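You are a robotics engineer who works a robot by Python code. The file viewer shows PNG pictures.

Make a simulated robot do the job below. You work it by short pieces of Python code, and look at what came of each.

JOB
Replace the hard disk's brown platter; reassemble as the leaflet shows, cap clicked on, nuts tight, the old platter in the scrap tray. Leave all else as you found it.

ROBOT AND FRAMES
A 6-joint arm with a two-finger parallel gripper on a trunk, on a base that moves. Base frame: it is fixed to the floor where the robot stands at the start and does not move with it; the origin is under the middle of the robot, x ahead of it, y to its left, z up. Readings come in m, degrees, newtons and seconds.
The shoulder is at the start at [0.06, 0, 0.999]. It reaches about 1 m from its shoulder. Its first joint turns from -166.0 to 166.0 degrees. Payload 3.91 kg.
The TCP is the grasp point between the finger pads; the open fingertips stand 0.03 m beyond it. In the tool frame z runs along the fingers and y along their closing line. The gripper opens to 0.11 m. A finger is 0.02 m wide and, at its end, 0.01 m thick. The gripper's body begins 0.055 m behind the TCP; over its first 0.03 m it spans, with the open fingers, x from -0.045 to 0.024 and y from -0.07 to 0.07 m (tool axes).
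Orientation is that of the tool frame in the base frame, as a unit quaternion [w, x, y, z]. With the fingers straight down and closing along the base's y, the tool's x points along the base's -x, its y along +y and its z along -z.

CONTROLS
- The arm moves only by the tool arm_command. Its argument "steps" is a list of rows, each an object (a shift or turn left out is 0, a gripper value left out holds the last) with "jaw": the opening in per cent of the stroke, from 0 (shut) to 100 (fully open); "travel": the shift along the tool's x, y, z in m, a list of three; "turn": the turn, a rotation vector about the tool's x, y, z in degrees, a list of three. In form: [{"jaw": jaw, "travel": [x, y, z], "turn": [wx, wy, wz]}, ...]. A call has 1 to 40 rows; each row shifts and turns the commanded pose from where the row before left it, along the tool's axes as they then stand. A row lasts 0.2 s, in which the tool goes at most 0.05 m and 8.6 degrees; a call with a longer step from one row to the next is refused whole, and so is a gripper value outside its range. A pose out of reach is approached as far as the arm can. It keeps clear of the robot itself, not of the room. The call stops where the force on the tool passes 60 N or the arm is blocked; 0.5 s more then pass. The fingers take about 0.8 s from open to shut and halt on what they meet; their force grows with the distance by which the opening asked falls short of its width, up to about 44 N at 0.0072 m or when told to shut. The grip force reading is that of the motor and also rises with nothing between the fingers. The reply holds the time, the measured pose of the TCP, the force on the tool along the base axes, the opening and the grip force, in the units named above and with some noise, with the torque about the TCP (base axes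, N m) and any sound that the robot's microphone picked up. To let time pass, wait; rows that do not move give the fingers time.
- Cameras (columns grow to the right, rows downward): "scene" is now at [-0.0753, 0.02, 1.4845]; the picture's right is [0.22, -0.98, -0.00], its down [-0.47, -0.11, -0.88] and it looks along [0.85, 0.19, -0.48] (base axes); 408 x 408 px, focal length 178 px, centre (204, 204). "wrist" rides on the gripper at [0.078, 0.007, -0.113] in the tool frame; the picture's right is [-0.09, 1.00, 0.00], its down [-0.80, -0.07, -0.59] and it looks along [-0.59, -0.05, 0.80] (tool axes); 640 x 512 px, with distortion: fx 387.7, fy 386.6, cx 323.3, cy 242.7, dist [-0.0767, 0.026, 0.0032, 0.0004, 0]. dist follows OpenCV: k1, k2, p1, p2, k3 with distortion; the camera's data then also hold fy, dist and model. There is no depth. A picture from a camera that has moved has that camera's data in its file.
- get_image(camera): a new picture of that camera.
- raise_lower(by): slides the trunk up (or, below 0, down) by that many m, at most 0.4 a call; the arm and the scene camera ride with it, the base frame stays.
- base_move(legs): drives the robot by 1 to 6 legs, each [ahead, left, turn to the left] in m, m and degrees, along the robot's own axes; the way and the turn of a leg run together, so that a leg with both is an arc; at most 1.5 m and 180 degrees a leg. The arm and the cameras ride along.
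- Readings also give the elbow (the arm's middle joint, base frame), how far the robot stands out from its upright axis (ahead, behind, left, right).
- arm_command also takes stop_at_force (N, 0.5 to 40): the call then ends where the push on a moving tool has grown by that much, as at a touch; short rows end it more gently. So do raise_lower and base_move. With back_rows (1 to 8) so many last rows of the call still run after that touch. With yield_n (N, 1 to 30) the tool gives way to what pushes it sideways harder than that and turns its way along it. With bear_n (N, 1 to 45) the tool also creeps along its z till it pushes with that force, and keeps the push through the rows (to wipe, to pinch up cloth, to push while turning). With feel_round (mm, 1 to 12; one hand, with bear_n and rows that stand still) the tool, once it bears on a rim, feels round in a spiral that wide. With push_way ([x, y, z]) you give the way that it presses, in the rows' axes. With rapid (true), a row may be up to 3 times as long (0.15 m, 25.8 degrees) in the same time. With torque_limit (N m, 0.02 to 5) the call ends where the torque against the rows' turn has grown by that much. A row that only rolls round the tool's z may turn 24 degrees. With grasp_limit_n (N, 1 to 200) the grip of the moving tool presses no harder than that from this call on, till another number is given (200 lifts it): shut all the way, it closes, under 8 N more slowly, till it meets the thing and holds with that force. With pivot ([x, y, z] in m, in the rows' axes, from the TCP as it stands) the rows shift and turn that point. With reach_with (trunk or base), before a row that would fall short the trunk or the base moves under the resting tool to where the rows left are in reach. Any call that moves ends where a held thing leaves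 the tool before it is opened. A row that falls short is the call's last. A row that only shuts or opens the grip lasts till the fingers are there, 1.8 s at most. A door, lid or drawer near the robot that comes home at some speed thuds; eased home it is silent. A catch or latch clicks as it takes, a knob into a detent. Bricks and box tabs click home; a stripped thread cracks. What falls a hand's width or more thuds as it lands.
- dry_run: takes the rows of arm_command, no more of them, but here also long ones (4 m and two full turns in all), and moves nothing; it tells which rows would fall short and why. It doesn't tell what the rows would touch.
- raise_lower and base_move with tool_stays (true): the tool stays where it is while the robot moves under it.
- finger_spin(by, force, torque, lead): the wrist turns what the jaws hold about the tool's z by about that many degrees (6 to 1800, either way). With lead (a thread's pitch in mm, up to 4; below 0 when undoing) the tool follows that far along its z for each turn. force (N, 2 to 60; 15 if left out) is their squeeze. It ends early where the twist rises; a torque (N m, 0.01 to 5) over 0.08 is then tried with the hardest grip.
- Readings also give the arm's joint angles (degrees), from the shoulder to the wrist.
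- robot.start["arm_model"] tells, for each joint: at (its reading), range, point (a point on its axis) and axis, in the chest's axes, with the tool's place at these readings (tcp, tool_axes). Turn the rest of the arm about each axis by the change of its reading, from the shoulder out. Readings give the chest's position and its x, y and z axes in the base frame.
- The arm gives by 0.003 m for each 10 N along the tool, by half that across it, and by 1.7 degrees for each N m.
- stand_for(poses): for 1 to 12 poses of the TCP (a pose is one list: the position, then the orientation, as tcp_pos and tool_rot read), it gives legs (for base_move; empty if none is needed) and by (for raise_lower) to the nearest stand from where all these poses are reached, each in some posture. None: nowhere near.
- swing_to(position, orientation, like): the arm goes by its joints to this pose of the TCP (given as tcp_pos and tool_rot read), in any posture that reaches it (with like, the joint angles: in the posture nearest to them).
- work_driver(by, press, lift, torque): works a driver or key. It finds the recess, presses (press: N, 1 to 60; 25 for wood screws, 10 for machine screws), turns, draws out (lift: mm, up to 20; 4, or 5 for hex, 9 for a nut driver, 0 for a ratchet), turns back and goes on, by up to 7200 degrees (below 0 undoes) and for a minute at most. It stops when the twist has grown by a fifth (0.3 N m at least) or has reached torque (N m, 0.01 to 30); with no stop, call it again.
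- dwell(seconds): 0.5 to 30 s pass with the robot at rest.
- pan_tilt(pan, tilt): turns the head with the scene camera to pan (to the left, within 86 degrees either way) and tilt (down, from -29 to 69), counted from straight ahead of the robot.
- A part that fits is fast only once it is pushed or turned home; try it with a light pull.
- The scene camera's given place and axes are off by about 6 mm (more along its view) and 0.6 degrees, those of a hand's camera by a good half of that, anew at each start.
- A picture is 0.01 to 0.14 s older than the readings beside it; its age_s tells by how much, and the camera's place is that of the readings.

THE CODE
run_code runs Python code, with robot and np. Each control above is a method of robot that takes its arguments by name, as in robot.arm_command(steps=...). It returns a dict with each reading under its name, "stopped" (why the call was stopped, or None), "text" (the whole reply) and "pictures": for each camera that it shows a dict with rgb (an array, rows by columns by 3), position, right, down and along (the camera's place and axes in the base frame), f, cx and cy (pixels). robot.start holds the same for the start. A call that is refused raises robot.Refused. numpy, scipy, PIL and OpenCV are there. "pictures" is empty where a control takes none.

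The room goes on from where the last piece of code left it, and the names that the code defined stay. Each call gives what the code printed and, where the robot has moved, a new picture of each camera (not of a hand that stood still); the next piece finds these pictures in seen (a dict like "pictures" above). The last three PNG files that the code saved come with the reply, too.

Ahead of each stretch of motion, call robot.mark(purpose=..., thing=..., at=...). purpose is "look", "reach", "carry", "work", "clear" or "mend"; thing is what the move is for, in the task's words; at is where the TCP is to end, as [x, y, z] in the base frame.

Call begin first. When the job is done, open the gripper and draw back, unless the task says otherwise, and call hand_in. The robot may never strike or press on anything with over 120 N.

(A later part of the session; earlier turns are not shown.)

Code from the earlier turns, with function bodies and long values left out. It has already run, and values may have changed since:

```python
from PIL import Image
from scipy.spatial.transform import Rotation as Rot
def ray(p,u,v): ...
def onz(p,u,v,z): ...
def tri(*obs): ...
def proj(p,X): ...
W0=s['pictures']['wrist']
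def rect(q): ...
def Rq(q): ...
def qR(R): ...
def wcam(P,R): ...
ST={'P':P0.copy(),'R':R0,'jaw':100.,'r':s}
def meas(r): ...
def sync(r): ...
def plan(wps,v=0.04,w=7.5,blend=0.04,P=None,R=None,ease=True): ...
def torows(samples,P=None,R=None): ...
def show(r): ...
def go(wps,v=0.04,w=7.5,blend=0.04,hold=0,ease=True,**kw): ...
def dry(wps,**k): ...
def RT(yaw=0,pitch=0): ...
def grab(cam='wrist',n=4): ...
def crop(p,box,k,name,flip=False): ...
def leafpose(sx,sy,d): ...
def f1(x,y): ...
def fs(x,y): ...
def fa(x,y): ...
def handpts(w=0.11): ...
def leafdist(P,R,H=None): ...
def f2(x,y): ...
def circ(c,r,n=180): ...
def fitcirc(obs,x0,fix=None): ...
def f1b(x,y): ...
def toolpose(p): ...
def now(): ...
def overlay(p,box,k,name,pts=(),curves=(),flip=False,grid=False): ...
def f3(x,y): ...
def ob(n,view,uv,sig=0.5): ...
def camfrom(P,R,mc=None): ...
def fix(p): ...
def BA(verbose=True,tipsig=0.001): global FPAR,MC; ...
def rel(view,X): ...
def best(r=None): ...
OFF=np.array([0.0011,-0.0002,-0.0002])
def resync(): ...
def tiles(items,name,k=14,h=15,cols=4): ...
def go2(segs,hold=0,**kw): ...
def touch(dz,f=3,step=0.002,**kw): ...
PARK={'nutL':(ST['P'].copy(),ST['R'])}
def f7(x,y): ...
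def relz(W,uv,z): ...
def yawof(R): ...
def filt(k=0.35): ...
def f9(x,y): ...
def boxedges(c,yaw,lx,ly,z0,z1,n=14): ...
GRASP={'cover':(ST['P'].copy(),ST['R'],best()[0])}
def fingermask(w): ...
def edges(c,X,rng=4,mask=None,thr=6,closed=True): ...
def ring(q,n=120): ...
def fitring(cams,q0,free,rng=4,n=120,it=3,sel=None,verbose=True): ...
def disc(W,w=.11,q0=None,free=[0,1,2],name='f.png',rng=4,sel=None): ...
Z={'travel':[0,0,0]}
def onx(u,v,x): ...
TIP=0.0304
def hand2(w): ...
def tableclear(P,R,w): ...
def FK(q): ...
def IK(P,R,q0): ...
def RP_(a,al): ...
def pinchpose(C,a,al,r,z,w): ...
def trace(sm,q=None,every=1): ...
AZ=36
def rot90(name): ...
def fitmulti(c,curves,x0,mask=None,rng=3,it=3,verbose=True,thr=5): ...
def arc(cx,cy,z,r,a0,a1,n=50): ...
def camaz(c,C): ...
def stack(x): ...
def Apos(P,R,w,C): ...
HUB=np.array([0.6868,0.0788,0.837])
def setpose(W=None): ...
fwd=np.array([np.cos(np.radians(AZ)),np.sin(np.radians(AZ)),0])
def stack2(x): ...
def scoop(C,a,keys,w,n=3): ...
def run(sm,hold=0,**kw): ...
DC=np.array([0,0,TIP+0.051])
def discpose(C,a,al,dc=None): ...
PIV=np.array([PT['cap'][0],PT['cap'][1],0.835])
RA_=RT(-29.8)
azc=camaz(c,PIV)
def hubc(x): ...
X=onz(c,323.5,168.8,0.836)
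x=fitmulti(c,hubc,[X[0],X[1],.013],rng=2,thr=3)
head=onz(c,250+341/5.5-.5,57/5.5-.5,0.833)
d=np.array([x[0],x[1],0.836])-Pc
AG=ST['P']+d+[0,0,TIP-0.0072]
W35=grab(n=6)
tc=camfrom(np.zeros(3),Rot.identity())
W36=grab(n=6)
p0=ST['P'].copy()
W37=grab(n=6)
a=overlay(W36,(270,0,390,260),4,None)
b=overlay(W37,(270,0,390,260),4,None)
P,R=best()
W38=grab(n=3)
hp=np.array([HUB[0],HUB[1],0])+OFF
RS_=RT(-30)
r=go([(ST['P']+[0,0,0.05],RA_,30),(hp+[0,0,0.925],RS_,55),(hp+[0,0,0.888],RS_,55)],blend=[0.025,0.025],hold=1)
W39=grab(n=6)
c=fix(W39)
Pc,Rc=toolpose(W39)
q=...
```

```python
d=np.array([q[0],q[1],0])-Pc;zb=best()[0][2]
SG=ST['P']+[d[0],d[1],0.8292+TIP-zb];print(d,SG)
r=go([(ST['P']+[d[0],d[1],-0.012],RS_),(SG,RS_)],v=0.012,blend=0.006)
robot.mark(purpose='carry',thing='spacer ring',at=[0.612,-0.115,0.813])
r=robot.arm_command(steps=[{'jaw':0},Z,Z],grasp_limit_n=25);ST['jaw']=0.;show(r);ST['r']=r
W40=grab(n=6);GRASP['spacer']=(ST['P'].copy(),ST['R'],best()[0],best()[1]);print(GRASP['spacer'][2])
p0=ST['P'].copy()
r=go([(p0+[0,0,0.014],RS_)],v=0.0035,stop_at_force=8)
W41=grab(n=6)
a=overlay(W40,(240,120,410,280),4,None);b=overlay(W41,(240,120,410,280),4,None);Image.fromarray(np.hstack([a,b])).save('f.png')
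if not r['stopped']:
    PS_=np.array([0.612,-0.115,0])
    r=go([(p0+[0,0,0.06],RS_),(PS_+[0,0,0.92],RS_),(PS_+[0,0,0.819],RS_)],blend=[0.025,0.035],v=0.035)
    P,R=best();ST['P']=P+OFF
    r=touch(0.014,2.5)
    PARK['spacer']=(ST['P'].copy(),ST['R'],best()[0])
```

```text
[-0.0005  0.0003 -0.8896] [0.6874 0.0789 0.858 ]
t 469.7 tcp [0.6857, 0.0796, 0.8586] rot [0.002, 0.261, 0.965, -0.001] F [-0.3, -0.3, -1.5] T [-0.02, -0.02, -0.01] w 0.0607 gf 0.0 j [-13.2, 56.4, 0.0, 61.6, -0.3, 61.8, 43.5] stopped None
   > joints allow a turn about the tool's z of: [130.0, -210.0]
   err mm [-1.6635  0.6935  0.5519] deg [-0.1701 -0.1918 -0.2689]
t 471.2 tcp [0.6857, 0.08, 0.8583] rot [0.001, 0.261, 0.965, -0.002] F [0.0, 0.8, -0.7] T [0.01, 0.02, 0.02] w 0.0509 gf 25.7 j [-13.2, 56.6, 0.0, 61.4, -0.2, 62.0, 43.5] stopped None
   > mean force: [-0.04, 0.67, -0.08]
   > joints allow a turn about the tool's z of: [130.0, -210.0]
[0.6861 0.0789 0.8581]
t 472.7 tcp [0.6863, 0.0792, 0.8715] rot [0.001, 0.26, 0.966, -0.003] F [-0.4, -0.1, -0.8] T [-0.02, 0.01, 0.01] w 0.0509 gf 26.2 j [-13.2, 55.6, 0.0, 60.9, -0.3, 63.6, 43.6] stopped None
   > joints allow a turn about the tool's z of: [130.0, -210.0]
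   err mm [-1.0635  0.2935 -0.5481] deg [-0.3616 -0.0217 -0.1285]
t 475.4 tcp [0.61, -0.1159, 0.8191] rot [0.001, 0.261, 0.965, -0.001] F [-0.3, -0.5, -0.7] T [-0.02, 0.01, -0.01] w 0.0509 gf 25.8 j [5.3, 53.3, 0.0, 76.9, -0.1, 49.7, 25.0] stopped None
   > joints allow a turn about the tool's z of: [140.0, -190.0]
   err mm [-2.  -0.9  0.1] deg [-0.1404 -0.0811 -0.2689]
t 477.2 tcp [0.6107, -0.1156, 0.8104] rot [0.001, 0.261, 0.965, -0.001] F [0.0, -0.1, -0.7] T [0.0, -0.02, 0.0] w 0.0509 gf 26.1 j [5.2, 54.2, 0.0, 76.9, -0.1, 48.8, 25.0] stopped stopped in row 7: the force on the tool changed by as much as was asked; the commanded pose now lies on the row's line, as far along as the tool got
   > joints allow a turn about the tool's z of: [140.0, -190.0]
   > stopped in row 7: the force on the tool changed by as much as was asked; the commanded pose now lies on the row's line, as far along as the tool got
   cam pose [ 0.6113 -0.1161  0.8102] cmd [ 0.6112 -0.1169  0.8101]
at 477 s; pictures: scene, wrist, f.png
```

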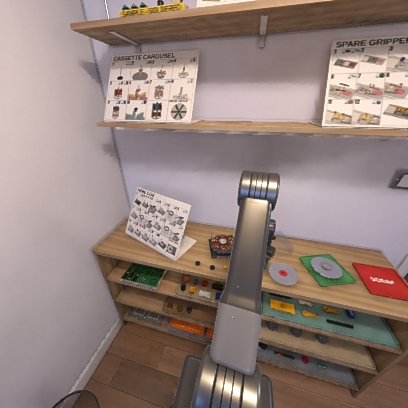

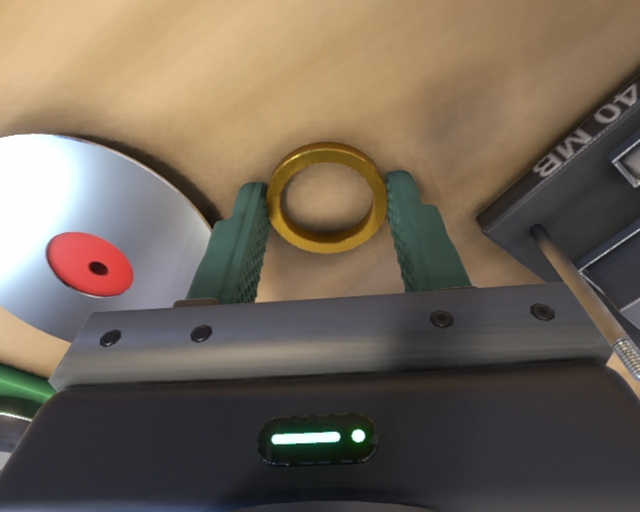

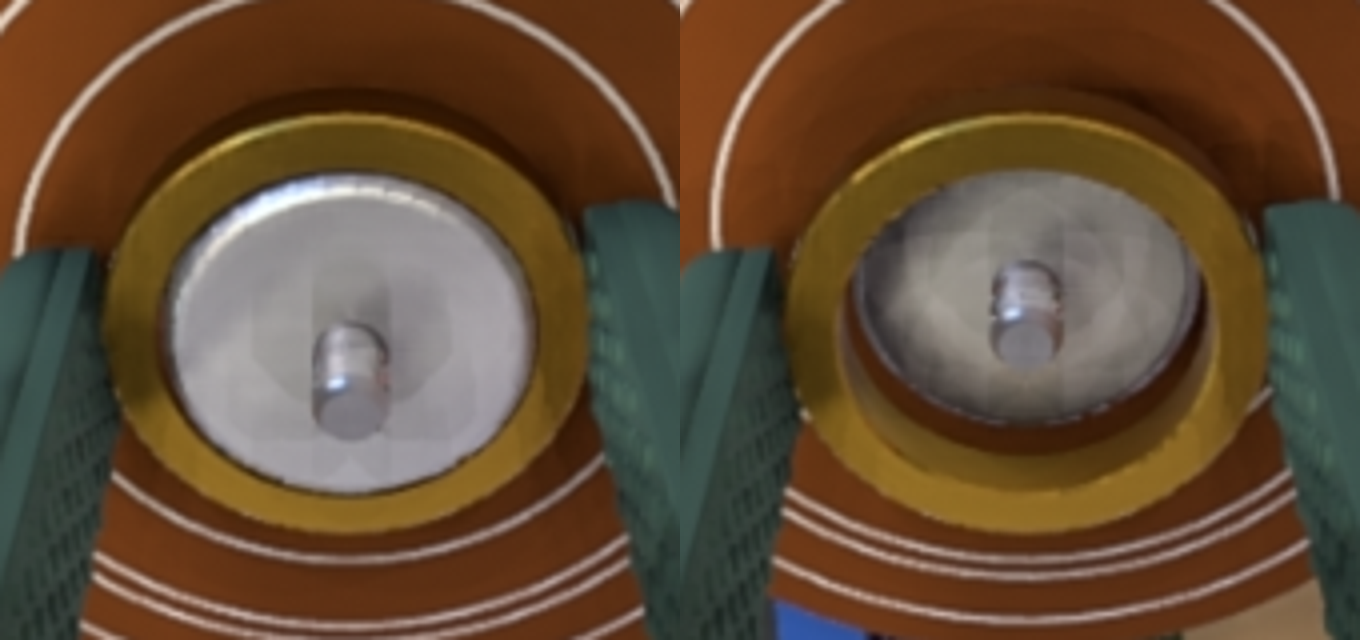

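```python
ZT=0.7795
robot.mark(purpose='clear',thing='spacer ring',at=[0.612,-0.115,0.86])
r=robot.arm_command(steps=[{'jaw':54},Z],grasp_limit_n=200);ST['jaw']=54.
WP=0.009;JP=WP/0.11*100
P1,R1=pinchpose(HUB+OFF,AZ,30,0.072,0.8223,WP)
robot.mark(purpose='reach',thing='brown platter',at=[float(x) for x in P1])
wp=[(ST['P']+[0,0,0.09],RS_,54),(np.array([0.59,-0.02,0.90]),RP_(38,48),20),(P1+[-0.008,-0.006,0.016],RP_(AZ,32),JP),(P1,R1,JP)]
sm=plan(wp,blend=[0.04,0.04,0.01]);trace(sm,every=1);print(robot.dry_run(steps=torows(sm))['text'])
```

```text
[ 5. 52.  0. 76.  0. 51. 25.] tips [ 0.6261 -0.0912  0.8023] [ 0.5964 -0.1426  0.8023] leaf 0.297
[ 5. 49.  0. 76.  0. 55. 25.] tips [ 0.626  -0.0904  0.8401] [ 0.5963 -0.1415  0.8397] leaf 0.294
[ 6. 45.  0. 77.  6. 54. 24.] tips [ 0.6249 -0.078   0.8662] [ 0.5957 -0.1231  0.8605] leaf 0.29
[ 6. 43.  0. 80. 13. 50. 22.] tips [ 0.6234 -0.0646  0.8746] [ 0.5956 -0.1029  0.8643] leaf 0.284
[ 7. 41.  0. 82. 20. 46. 20.] tips [ 0.6216 -0.0514  0.8781] [ 0.596  -0.0829  0.8644] leaf 0.279
[ 7. 40.  0. 85. 29. 42. 16.] tips [ 0.6194 -0.0382  0.8803] [ 0.5967 -0.0632  0.8647] leaf 0.269
[ 8. 39.  0. 88. 39. 38. 10.] tips [ 0.6174 -0.025   0.8814] [ 0.5981 -0.0439  0.865 ] leaf 0.256
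[ 9. 39.  0. 90. 52. 36.  0.] tips [ 0.616  -0.0114  0.8802] [ 0.6007 -0.025   0.8643] leaf 0.244
[ 10.  40.   0.  92.  67.  34. -13.] tips [0.6162 0.0028 0.8749] [ 0.6049 -0.0062  0.8608] leaf 0.232
[ 12.  43.   0.  94.  85.  36. -30.] tips [0.6197 0.0178 0.862 ] [0.6124 0.0124 0.8507] leaf 0.222
[ 14.  49.   0.  95. 101.  42. -47.] tips [0.6268 0.0337 0.842 ] [0.6229 0.0308 0.8342] leaf 0.213
[ 14.  52.   0.  94. 105.  43. -51.] tips [0.6333 0.0389 0.8301] [0.6297 0.0363 0.8223] leaf 0.212
every row is in reach
at 479 s; pictures: scene, wrist
```

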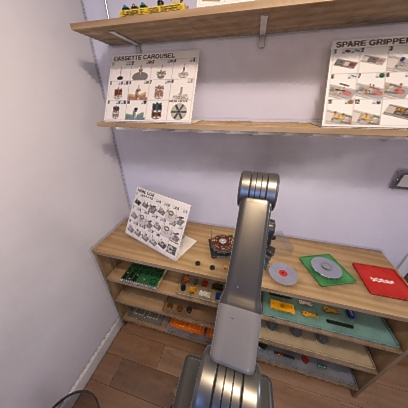

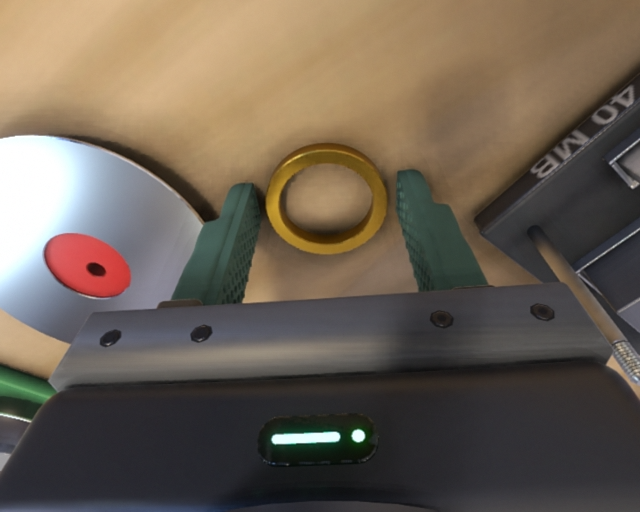

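```python
r=run(sm,hold=2)
setpose();A0=Apos(ST['P'],ST['R'],WP,HUB);print(A0)
W42=grab(n=6);c=fix(W42);az=camaz(c,HUB)
def stack3(x):
    cx,cy,z=x;t=.0016;p=.0099
    return [arc(cx,cy,z-p,.065,az+80,az+150,40),arc(cx,cy,z-p-t,.065,az-60,az+25),arc(cx,cy,z-2*p-t,.065,az-60,az),arc(cx,cy,z-3*p-t,.065,az-60,az)]
x=fitmulti(c,stack3,HUB,fingermask(WP));print(Apos(*toolpose(W42),WP,x))
overlay(W42,(265,0,430,280),5,'f.png',curves=[proj(c,X) for X in stack3(HUB)]+[proj(c,circ(HUB,.018,50))]);rot90('f.png')
```

```text
t 481.7 tcp [0.6107, 0.0247, 0.8415] rot [0.226, 0.395, 0.772, 0.444] F [0.1, -0.6, 0.0] T [0.0, 0.0, 0.01] w 0.0097 gf 0.0 j [13.6, 51.4, 0.0, 94.6, 105.8, 43.2, -51.6] stopped None
   > mean force: [0.34, -0.18, -0.55]
   > joints allow a turn about the tool's z of: [220.0, -120.0]
   err mm [0.5281 2.5727 0.1029] deg [-0.0591  0.2588 -0.1339]
{'r': 0.0705, 'lat': 0.0001, 'z': 0.8226, 'a': 35.93, 'al': 30.19, 'roll': 0.06}
fit [0.6887 0.079  0.837 ] sd [0.29 0.18 0.18] n [16, 50, 50, 50] med 0.36
{'r': 0.0734, 'lat': 0.0004, 'z': 0.8228, 'a': 35.93, 'al': 30.14, 'roll': 0.02}
at 482 s; pictures: scene, wrist, f.png
```

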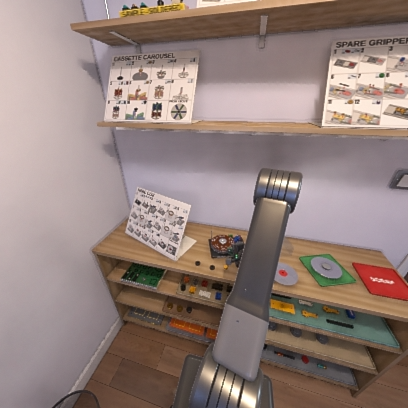

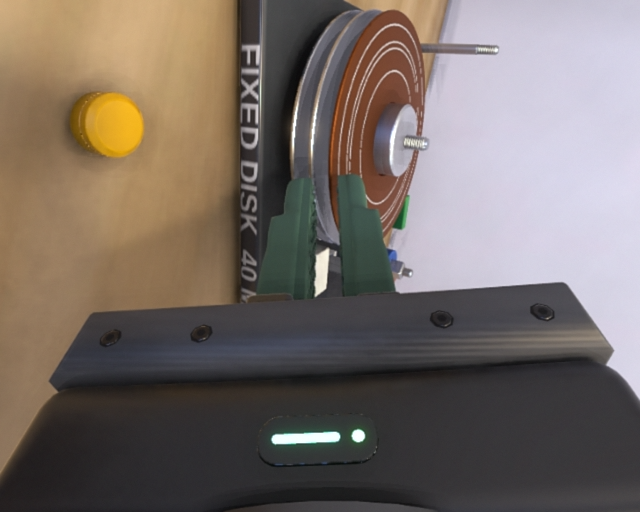

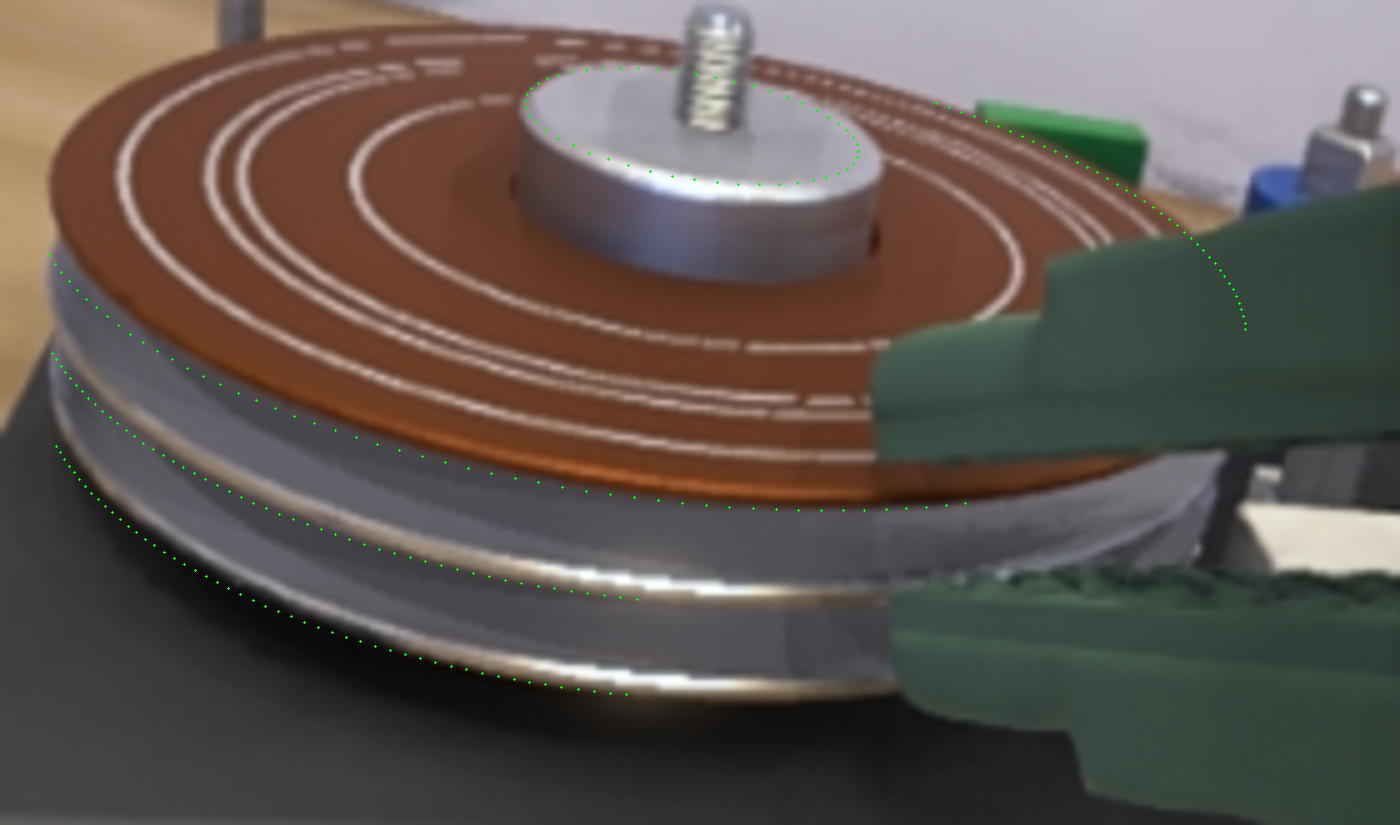

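```python
WP=0.0097
r=go([(ST['P']+fwd*0.006,ST['R'])],v=0.003,ease=False)
r=go([(ST['P']+fwd*0.0045,ST['R'])],v=0.001,ease=False,stop_at_force=1.5)
setpose();A0=Apos(ST['P'],ST['R'],WP,HUB);print(A0)
W43=grab(n=4);crop(W43,(265,100,400,280),5,'g.png');rot90('g.png')
```

```text
t 482.8 tcp [0.6151, 0.0282, 0.8415] rot [0.225, 0.394, 0.772, 0.446] F [-1.0, 0.5, -0.6] T [0.03, -0.01, 0.01] w 0.0097 gf 0.0 j [12.9, 51.6, 0.0, 93.8, 105.8, 42.7, -50.9] stopped None
   > joints allow a turn about the tool's z of: [220.0, -120.0]
   err mm [ 0.072   1.2559 -0.247 ] deg [0.1971 0.0149 0.164 ]
t 484.2 tcp [0.6174, 0.029, 0.8421] rot [0.225, 0.394, 0.772, 0.446] F [-0.5, -0.8, 1.0] T [-0.03, 0.06, -0.02] w 0.0097 gf 0.4 j [12.6, 51.6, 0.0, 93.5, 105.7, 42.4, -50.5] stopped stopped in row 5: the force on the tool changed by as much as was asked; the commanded pose now lies on the row's line, as far along as the tool got
   > joints allow a turn about the tool's z of: [220.0, -120.0]
   > stopped in row 5: the force on the tool changed by as much as was asked; the commanded pose now lies on the row's line, as far along as the tool got
   err mm [-1.2686 -0.5891  0.353 ] deg [0.1971 0.0149 0.164 ]
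{'r': 0.0616, 'lat': 0.0007, 'z': 0.8227, 'a': 36.14, 'al': 30.15, 'roll': 0.14}
at 484 s; pictures: scene, wrist, g.png
```

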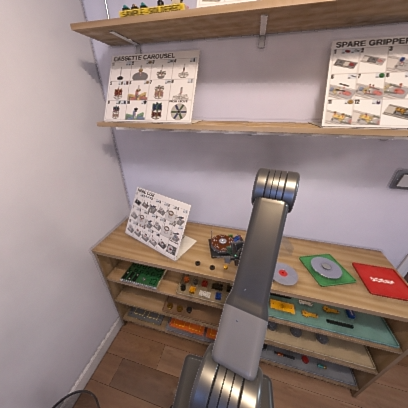

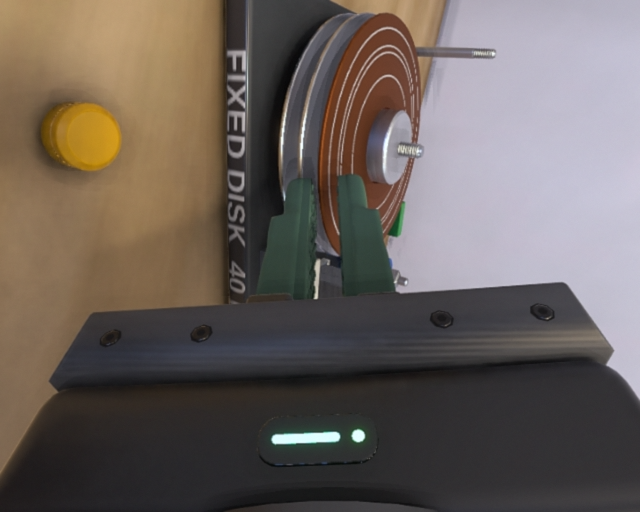

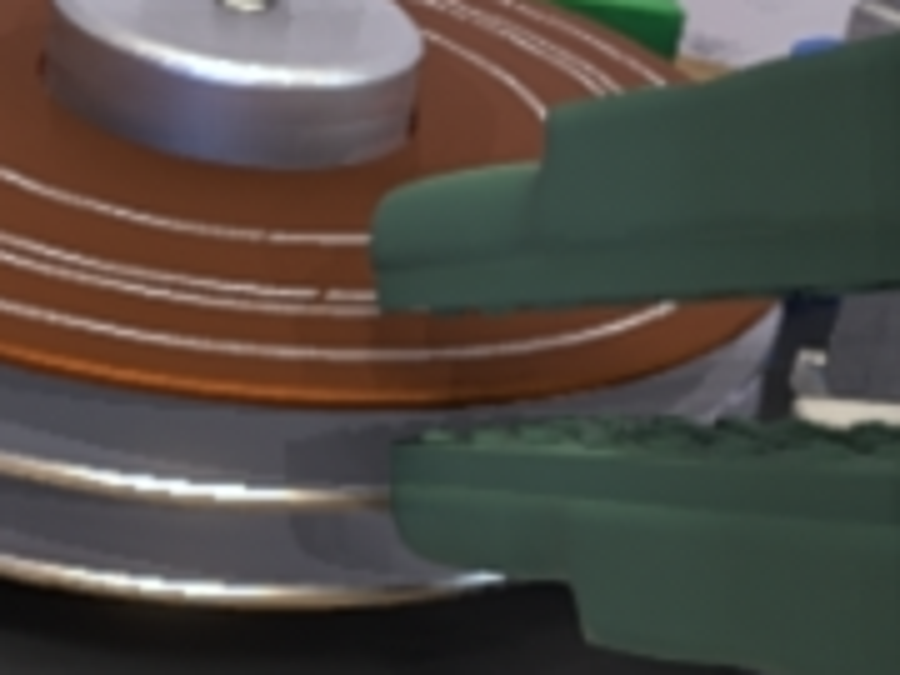

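```python
HB=HUB+np.array([-np.sin(np.radians(AZ)),np.cos(np.radians(AZ)),0])*A0['lat']
sm=scoop(HB,AZ,[(30.15,A0['r'],A0['z']),(26,.0616,.8255),(18,.0613,.8281),(10,.059,.8293),(5.5,.051,.8298)],WP)
print(tableclear(sm[-1][0],sm[-1][1],WP))
r=run(sm,hold=1,stop_at_force=6)
print(Apos(*best(),WP,HUB))
W44=grab(n=6);crop(W44,(255,0,420,290),5,'f.png');rot90('f.png')
```

```text
(0.0368, 0.0076)
t 487.1 tcp [0.6216, 0.0321, 0.837] rot [0.309, 0.336, 0.658, 0.599] F [1.0, 0.0, -0.5] T [0.01, 0.02, 0.04] w 0.0097 gf 0.4 j [17.4, 64.4, 0.0, 93.9, 123.3, 72.3, -72.4] stopped None
   > joints allow a turn about the tool's z of: [240.0, -100.0]
   err mm [ 0.5761  0.2239 -0.5414] deg [-0.0469 -0.3377 -0.3158]
{'r': 0.0511, 'lat': 0.0004, 'z': 0.8298, 'a': 35.7, 'al': 5.24, 'roll': -0.31}
at 487 s; pictures: scene, wrist, f.png
```

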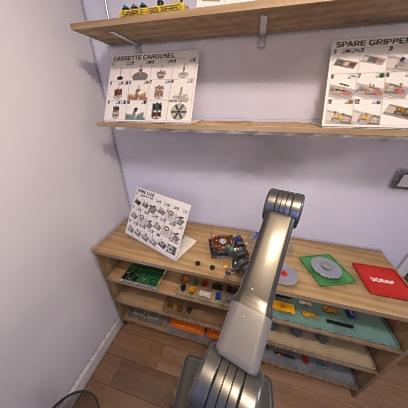

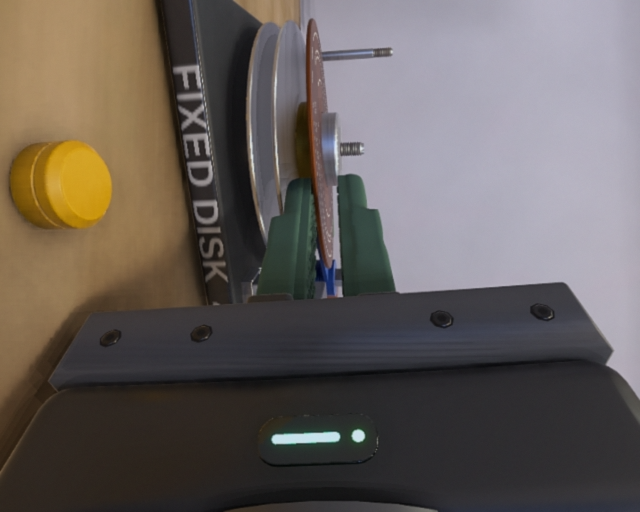

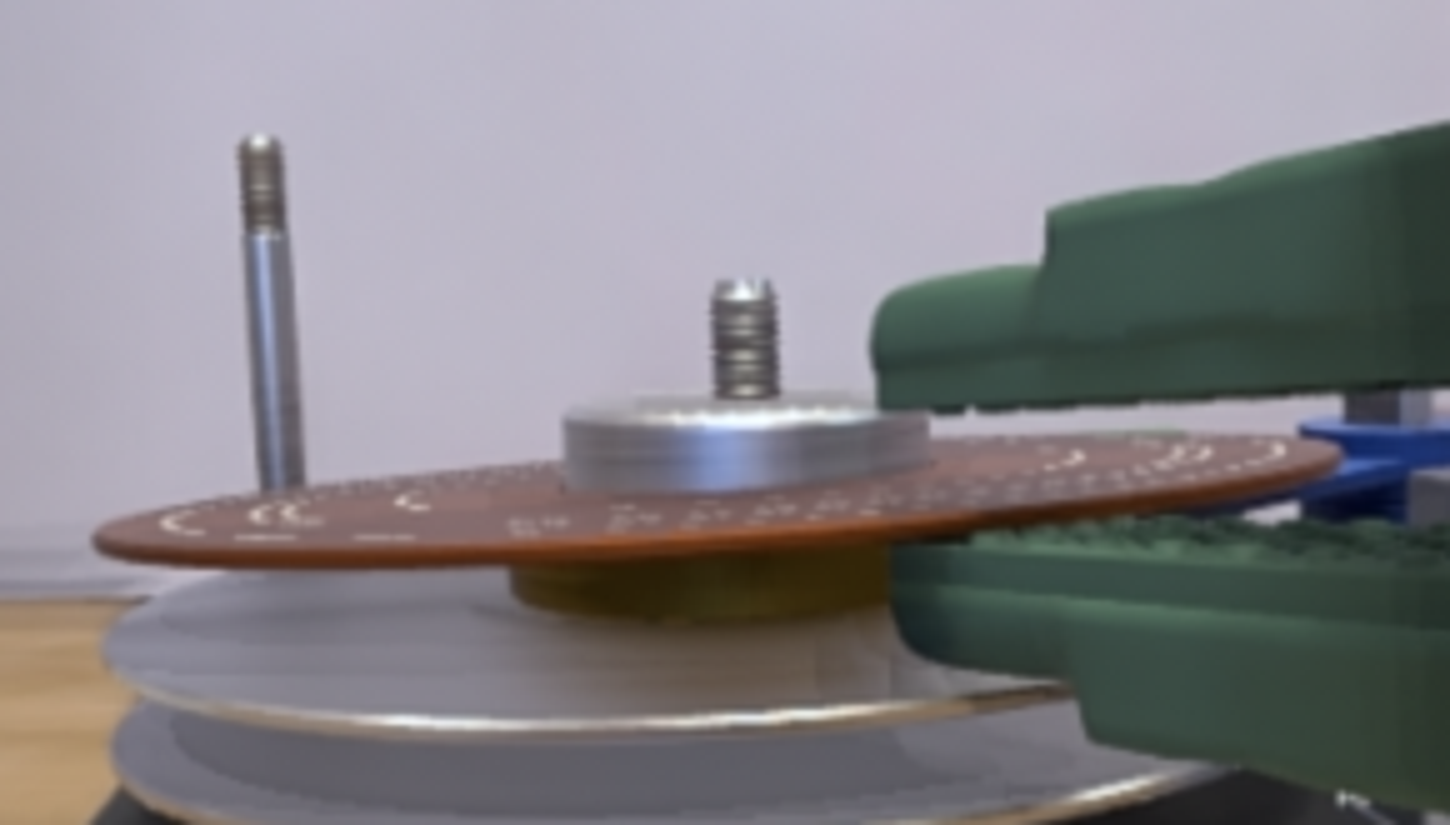

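```python
robot.mark(purpose='carry',thing='brown platter',at=[0.555,-0.655,0.83])
r=robot.arm_command(steps=[{'jaw':0},Z,Z],grasp_limit_n=200);ST['jaw']=0.;show(r);ST['r']=r
W45=grab(n=6);setpose();A0=Apos(ST['P'],ST['R'],.0019,HUB);print(A0)
C0=ST['P']+ST['R'].apply(DC);print(C0)
Rl=Rot.from_rotvec(np.radians(-2.5)*ST['R'].apply([1,0,0]))*ST['R'];print(Apos(ST['P'],Rl,.0019,HUB))
sm=[]
for t in np.linspace(0,1,8)[1:]:
    R=Rot.from_rotvec(np.radians(-2.5)*min(1,t*2)*ST['R'].apply([1,0,0]))*ST['R']
    sm.append((C0+[0,0,0.015*t]-R.apply(DC),R,0.))
r=run(sm,hold=1,stop_at_force=6)
W46=grab(n=6)
a=overlay(W45,(270,0,390,290),5,None);b=overlay(W46,(270,0,390,290),5,None)
Image.fromarray(np.hstack([b,a])).rotate(90,expand=True).save('f.png')
```

```text
t 488.1 tcp [0.6205, 0.0316, 0.837] rot [0.307, 0.334, 0.659, 0.599] F [-2.2, 0.0, 0.0] T [-0.03, 0.01, 0.13] w 0.0011 gf 43.4 j [17.5, 64.5, 0.0, 93.8, 123.0, 72.3, -72.2] stopped None
   > mean force: [-0.56, 0.28, -0.05]
   > joints allow a turn about the tool's z of: [240.0, -100.0]
{'r': 0.0518, 'lat': 0.0002, 'z': 0.8328, 'a': 35.91, 'al': 5.31, 'roll': -0.26}
[0.6859 0.0784 0.829 ]
{'r': 0.0517, 'lat': 0.0003, 'z': 0.8341, 'a': 35.93, 'al': 2.81, 'roll': -0.26}
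t 489.9 tcp [0.6198, 0.0314, 0.8479] rot [0.314, 0.328, 0.647, 0.613] F [0.1, 0.4, 0.2] T [-0.03, 0.04, 0.04] w 0.0011 gf 43.1 j [17.7, 64.0, 0.0, 94.1, 123.4, 74.5, -72.1] stopped None
   > joints allow a turn about the tool's z of: [240.0, -100.0]
   err mm [-0.237   0.6751 -0.1258] deg [-0.0747  0.1452  0.0673]
at 490 s; pictures: scene, wrist, f.png
```

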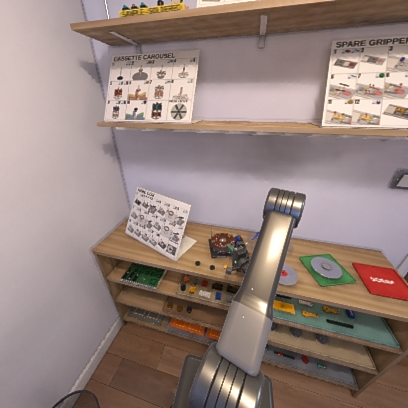

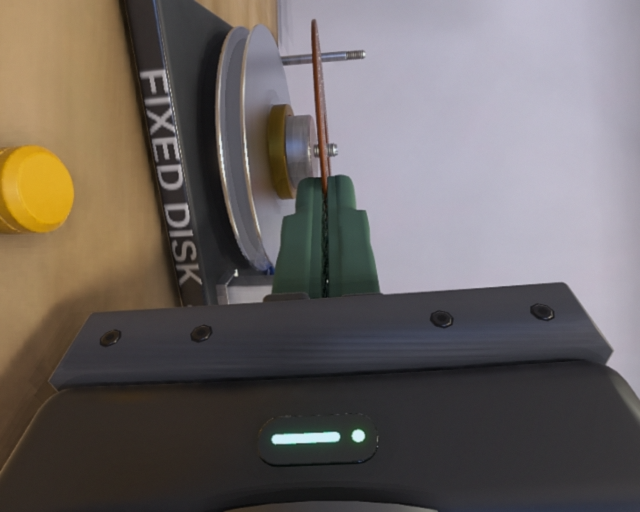

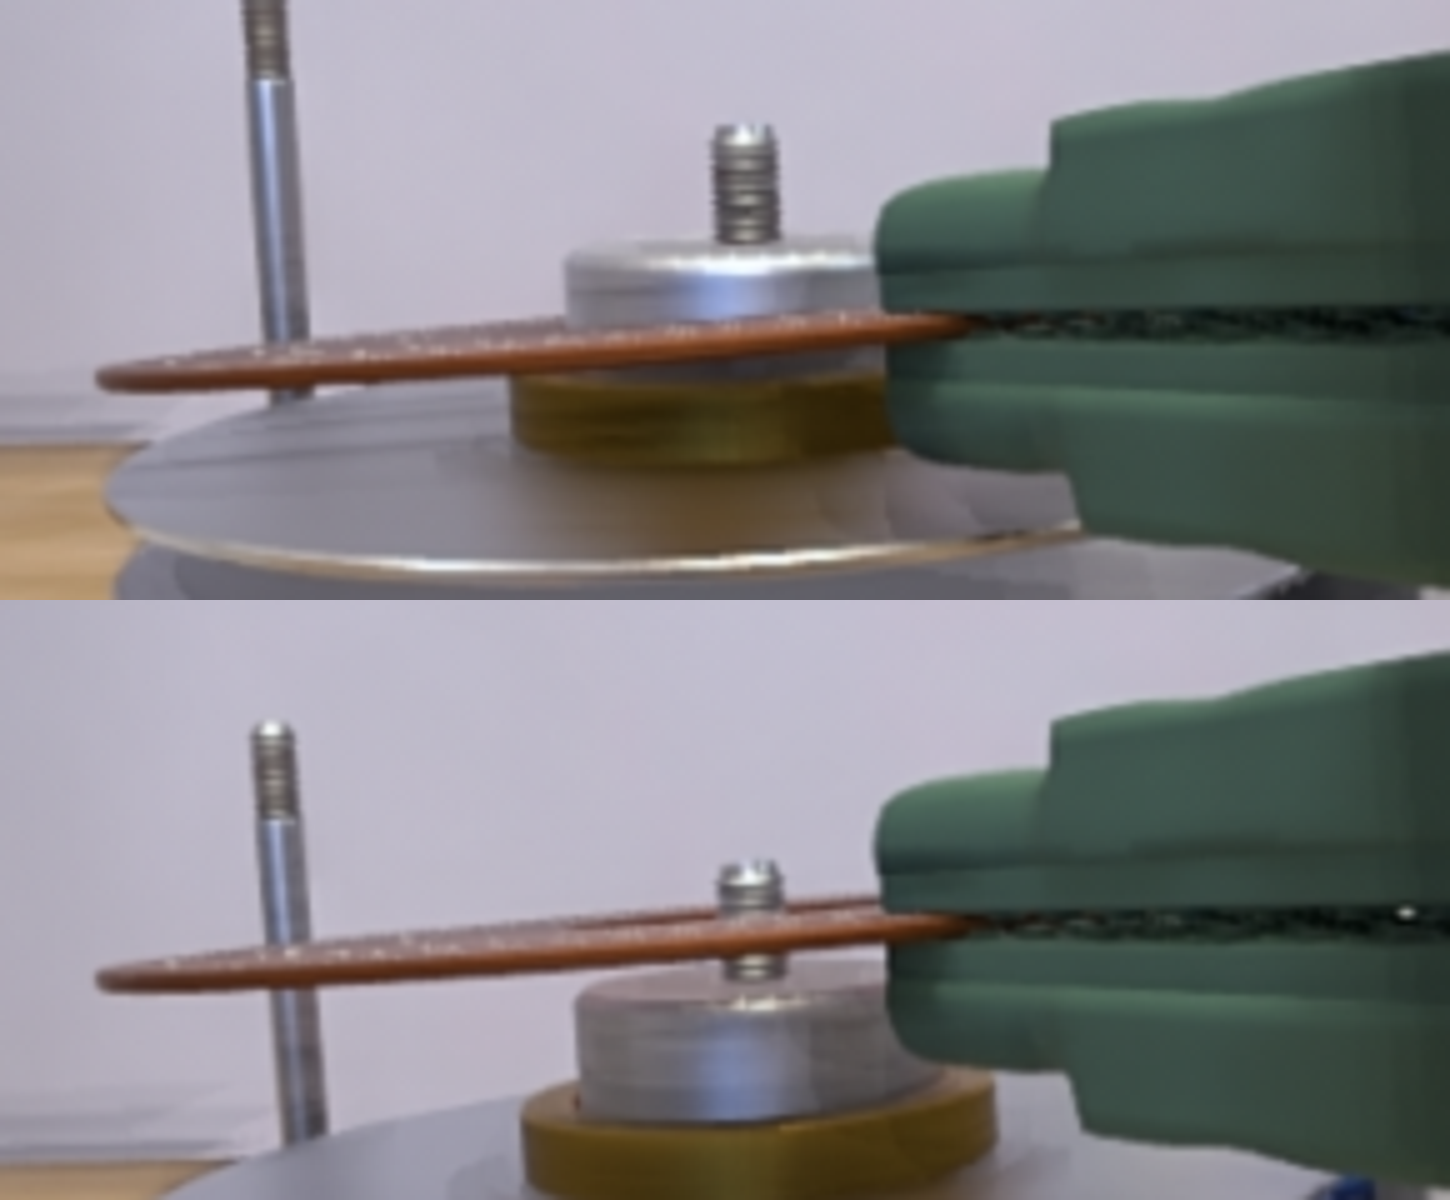

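```python
DCb=np.array([0,0,TIP+0.052]);p0=ST['P'].copy()
wp=[(p0+[0,0,0.062],ST['R']),discpose([0.64,-0.42,0.905],0,20,DCb)]
sm=plan(wp,blend=[0.025],v=0.04);trace(sm,every=3)
print(robot.dry_run(steps=torows(sm))['text'])
r=run(sm,hold=1)
W47=grab(n=6);S3=grab('scene',4)
crop(W47,(100,0,400,300),4.5,'f.png');rot90('f.png')
```

```text
[ 18.  61.   0.  95. 123.  73. -70.] tips [0.6446 0.0485 0.87  ] [0.6446 0.0485 0.87  ] leaf 0.207
[ 27.  52.   0.  97. 117.  68. -62.] tips [ 0.6354 -0.0413  0.9113] [ 0.6354 -0.0413  0.9113] leaf 0.288
[ 38.  50.   0.  94. 111.  63. -55.] tips [ 0.6223 -0.162   0.9149] [ 0.6223 -0.162   0.9149] leaf 0.406
[ 47.  49.   0.  87. 103.  57. -45.] tips [ 0.6082 -0.2829  0.9185] [ 0.6082 -0.2829  0.9185] leaf 0.5
[ 53.  50.   0.  77.  95.  51. -33.] tips [ 0.5932 -0.4039  0.9223] [ 0.5932 -0.4039  0.9223] leaf 0.592
[ 54.  51.   0.  76.  94.  50. -31.] tips [ 0.5911 -0.42    0.9228] [ 0.5911 -0.42    0.9228] leaf 0.604
every row is in reach
t 493.3 tcp [0.563, -0.4173, 0.9345] rot [0.403, 0.581, 0.579, 0.406] F [0.2, -0.3, -1.5] T [-0.02, 0.06, 0.02] w 0.0011 gf 43.0 j [53.9, 50.3, 0.0, 76.3, 94.0, 49.5, -31.4] stopped None
   > joints allow a turn about the tool's z of: [200.0, -140.0]
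   err mm [0.4307 2.7    1.3175] deg [0.2921 0.2151 0.0067]
at 493 s; pictures: scene, wrist, f.png
```

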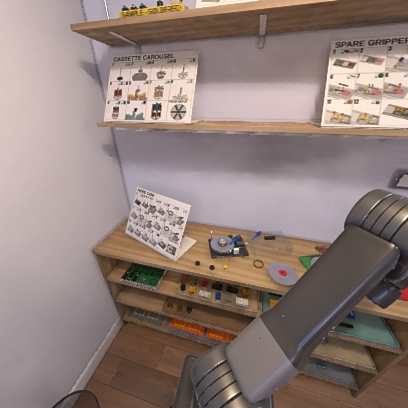

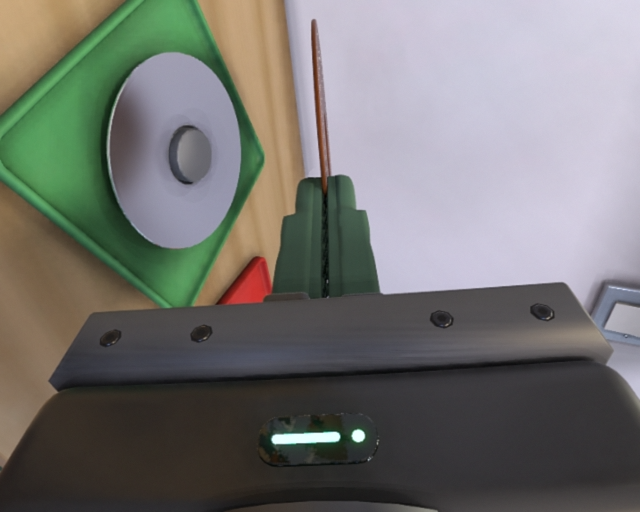

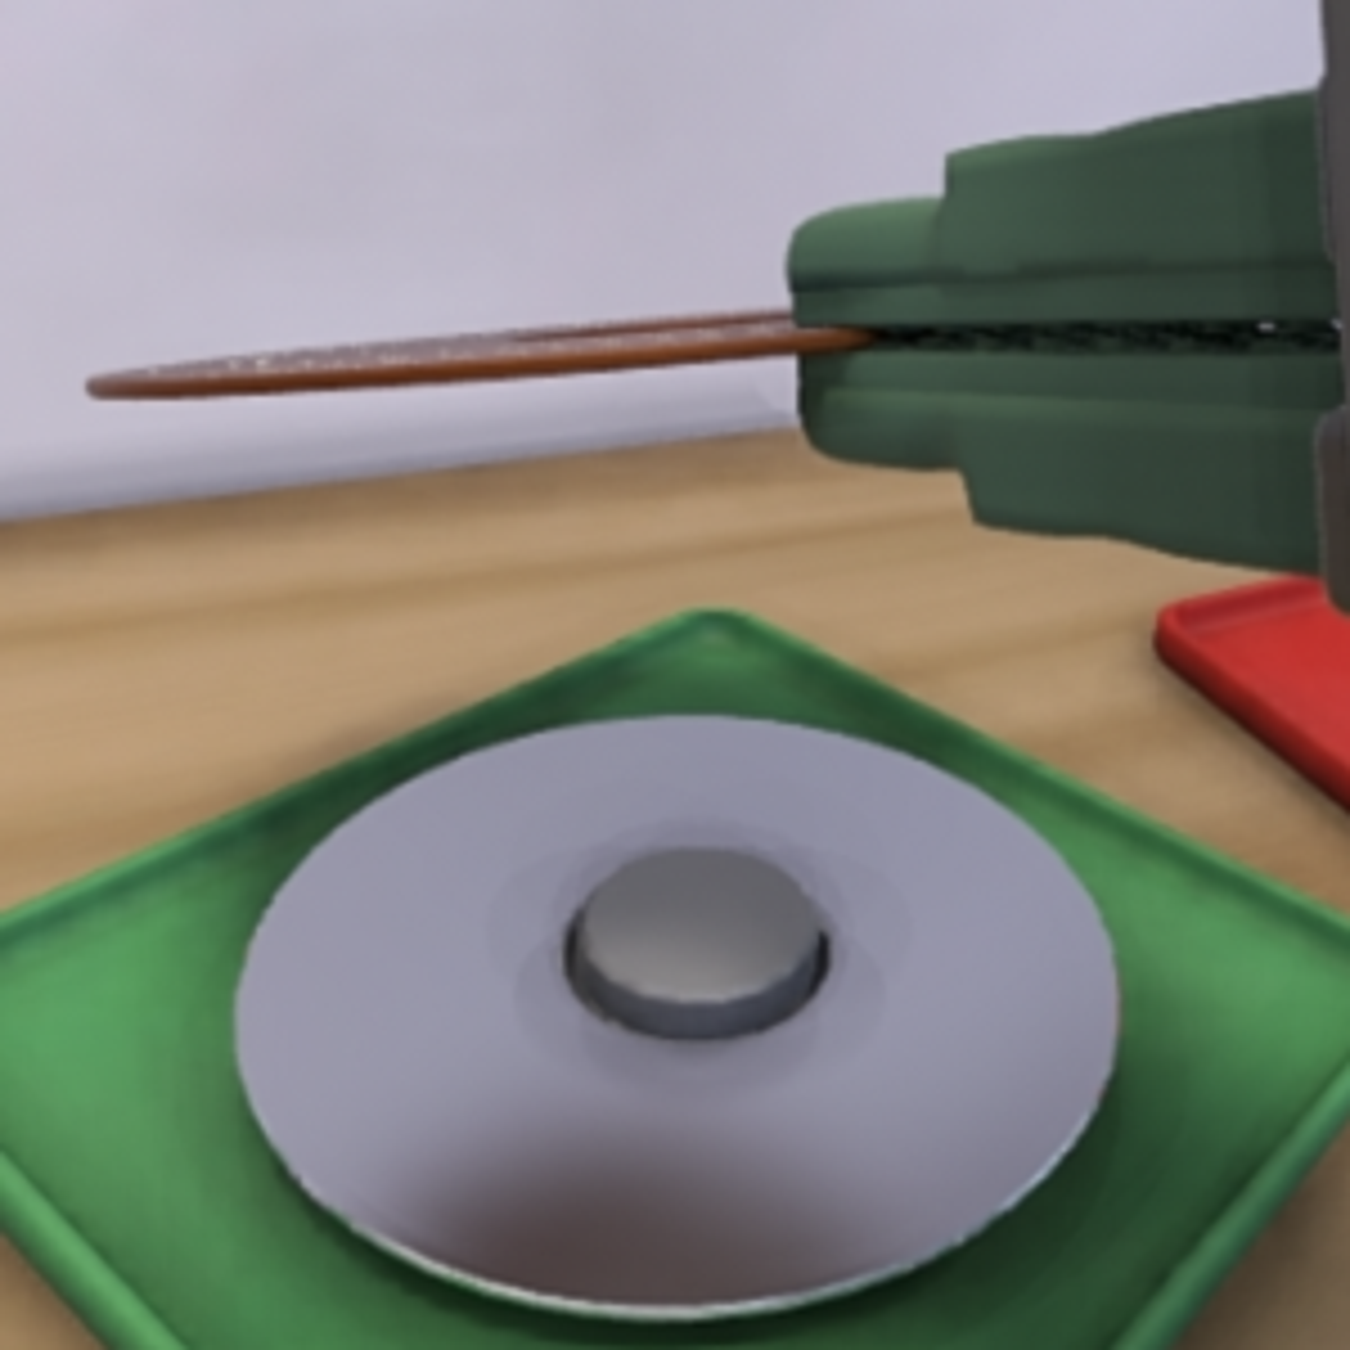

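```python
c=fix(W47)
def fr(x,y,box,k):  # from a crop that was rotated by 90 deg
    return box[2]-y/k-.5, box[1]+x/k-.5
B=(100,0,400,300)
pts=[fr(x,y,B,4.5) for x,y in[(236,1020),(300,868),(450,757),(680,715),(900,752),(1060,865),(1120,1005),(1060,1160),(900,1268),(660,1307),(430,1262),(290,1160)]]
qN,res=fitcirc([(c,pts)],[0.65,-0.42,0.80,0.065],fix={3:0.065});print(qN,res)
qN,E=fitring([(c,None)],qN,[0,1,2],rng=2,sel=lambda a:abs((a-camaz(c,qN)+180)%360-180)>70)
pts=[fr(x,y,B,4.5) for x,y in[(580,925),(610,875),(700,847),(785,870),(822,920),(790,975),(700,1002),(615,980)]]
def fitpeg(x): return x
best_=None
for z in np.arange(qN[2],qN[2]+0.015,0.002):
    qq,res=fitcirc([(c,pts)],[qN[0],qN[1],z,0.018],fix={2:z});print(z,qq,np.linalg.norm(qq[:2]-qN[:2]))
for z in(0.785,0.79):
    print(z,'green',[onz(c,u,v,z) for u,v in[(264,158),(0,150),(180,312),(195,0),(0,122),(0,172),(160,305)]],'red',onz(c,262,257,z),onz(c,218,302,z),onz(c,270,280,z))
    print('W0 red',[onz(fix(W0),u,v,z) for u,v in[(57,267),(0,268),(80,305)]])
print('edge',[onz(fix(W0),u,v,ZT) for u,v in[(0,199),(100,194),(330,181),(600,168)]])
crop(W47,(0,0,300,330),4,'f.png');rot90('f.png')
```

```text
[ 0.6511 -0.4331  0.7994  0.065 ] [ 0.2 -0.3  1.2  0.3  0.  -1.4 -0.1  0.9  0.7 -0.7 -0.3 -0.2]
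ring [ 0.6513 -0.4329  0.7994  0.065 ] n 73 med 0.07
0.7993968205181231 [ 0.657  -0.4364  0.7994  0.0185] 0.00666577631276174
0.8013968205181231 [ 0.6548 -0.4352  0.8014  0.0183] 0.00417767792671196
0.8033968205181231 [ 0.6525 -0.4341  0.8034  0.0181] 0.0017193947995925408
0.8053968205181231 [ 0.6503 -0.433   0.8054  0.0179] 0.0009708423113445487
0.8073968205181231 [ 0.6481 -0.4318  0.8074  0.0177] 0.0033781122645365536
0.8093968205181231 [ 0.6459 -0.4307  0.8094  0.0175] 0.00586205092516882
0.8113968205181231 [ 0.6436 -0.4296  0.8114  0.0173] 0.00835455149175838
0.8133968205181231 [ 0.6414 -0.4285  0.8134  0.0171] 0.01084971480058981
0.785 green [array([ 0.7688, -0.4912,  0.785 ]), array([ 0.5515, -0.3851,  0.785 ]), array([ 0.6036, -0.5439,  0.785 ]), array([ 0.719 , -0.3451,  0.785 ]), array([ 0.5578, -0.3746,  0.785 ]), array([ 0.5464, -0.3935,  0.785 ]), array([ 0.5906, -0.523 ,  0.785 ])] red [ 0.7259 -0.5859  0.785 ] [ 0.6446 -0.5734  0.785 ] [ 0.7302 -0.623   0.785 ]
W0 red [array([ 0.5471, -0.5727,  0.785 ]), array([ 0.5426, -0.6355,  0.785 ]), array([ 0.6027, -0.5748,  0.785 ])]
0.79 green [array([ 0.7608, -0.4872,  0.79  ]), array([ 0.549 , -0.3838,  0.79  ]), array([ 0.5998, -0.5385,  0.79  ]), array([ 0.7123, -0.3448,  0.79  ]), array([ 0.5552, -0.3736,  0.79  ]), array([ 0.5441, -0.392 ,  0.79  ]), array([ 0.5871, -0.5182,  0.79  ])] red [ 0.719  -0.5794  0.79  ] [ 0.6398 -0.5673  0.79  ] [ 0.7232 -0.6156  0.79  ]
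W0 red [array([ 0.5433, -0.5677,  0.79  ]), array([ 0.5388, -0.6294,  0.79  ]), array([ 0.5979, -0.5697,  0.79  ])]
edge [array([ 0.467 , -0.5911,  0.7795]), array([ 0.4723, -0.4935,  0.7795]), array([ 0.4802, -0.2868,  0.7795]), array([ 0.4865, -0.052 ,  0.7795])]
at 493 s; pictures: f.png
```

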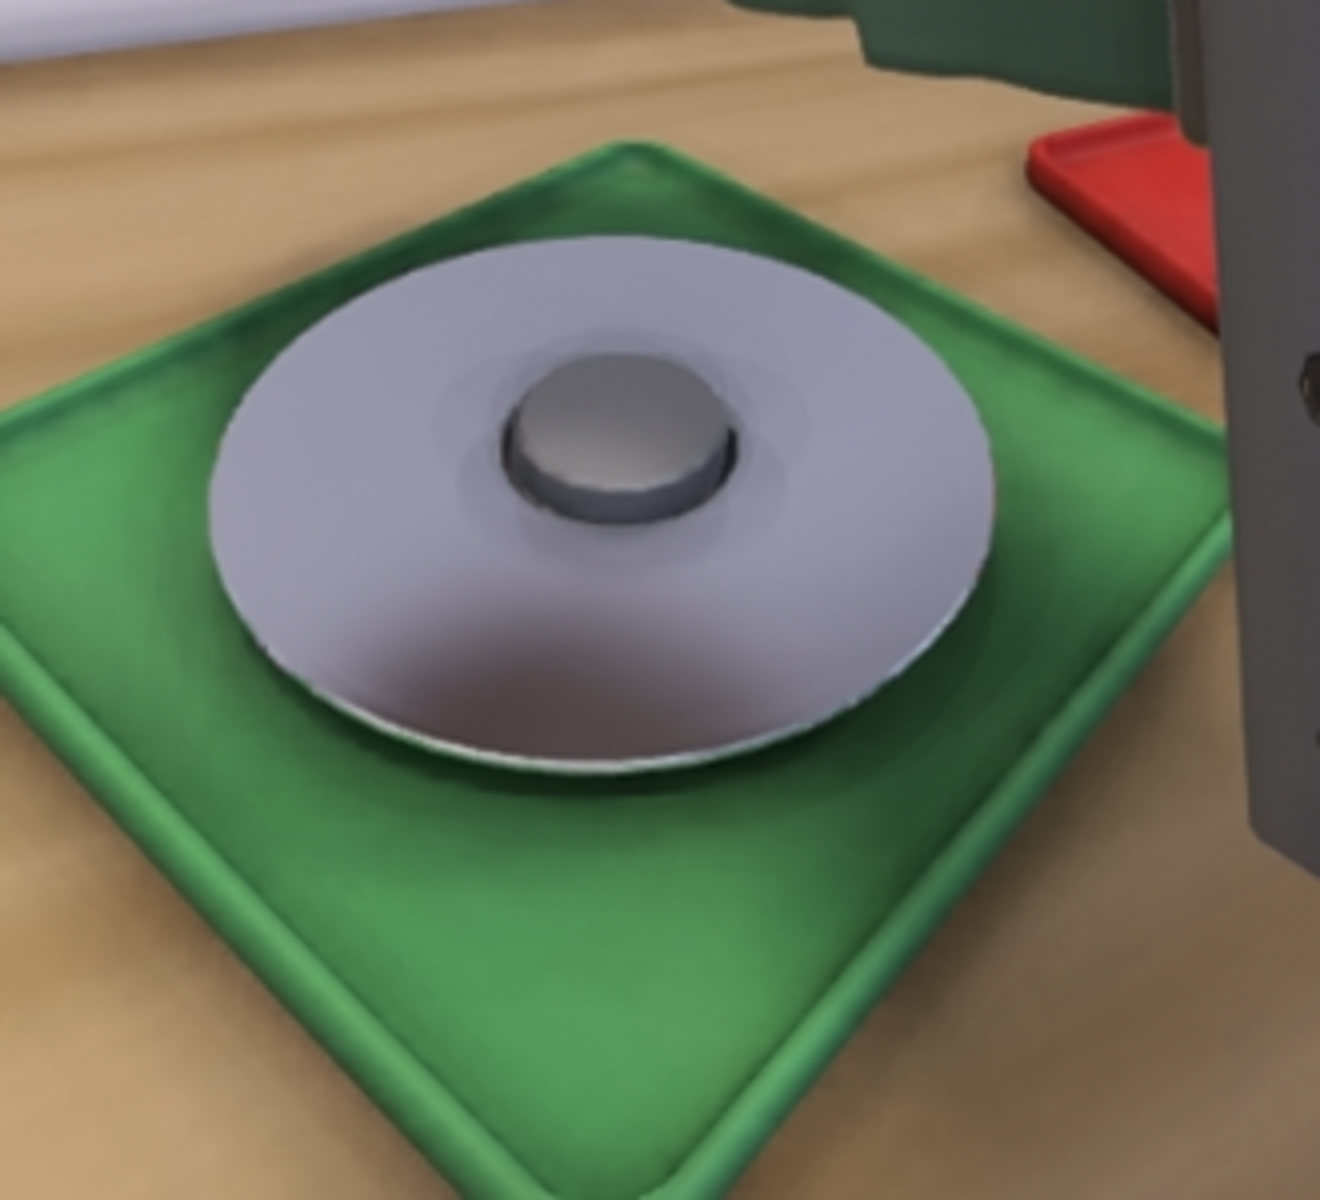

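```python
NEW=np.array([0.6513,-0.4329,0.7994])
setpose()
wp=[discpose([0.635,-0.66,0.89],-5,19,DCb),discpose([0.634,-0.665,0.818],-5,19,DCb)]
sm=plan(wp,blend=[0.05],v=0.035);print([tableclear(p,r_,.002) for p,r_,j in sm[-2:]])
print(robot.dry_run(steps=torows(sm))['text'])
r=run(sm,hold=1)
W48=grab(n=6);c=fix(W48);P,R=best();print(P+R.apply(DCb))
overlay(W48,(100,0,400,300),4.5,'f.png',curves=[proj(c,circ([0.631,-0.665,0.784],0.065,120))]);rot90('f.png')
```

```text
[(0.0581, 0.0433), (0.045, 0.0303)]
every row is in reach
t 495.7 tcp [0.556, -0.6585, 0.8447] rot [0.429, 0.6, 0.55, 0.391] F [0.7, -0.7, -0.3] T [0.02, 0.07, 0.01] w 0.0011 gf 43.4 j [63.8, 77.0, 0.0, 33.0, 80.3, 54.9, -11.8] stopped None
   > joints allow a turn about the tool's z of: [180.0, -160.0]
   err mm [-0.3857 -0.2904 -0.1268] deg [-0.1531  0.0256 -0.0895]
[ 0.6337 -0.6661  0.8182]
at 496 s; pictures: scene, wrist, f.png
```

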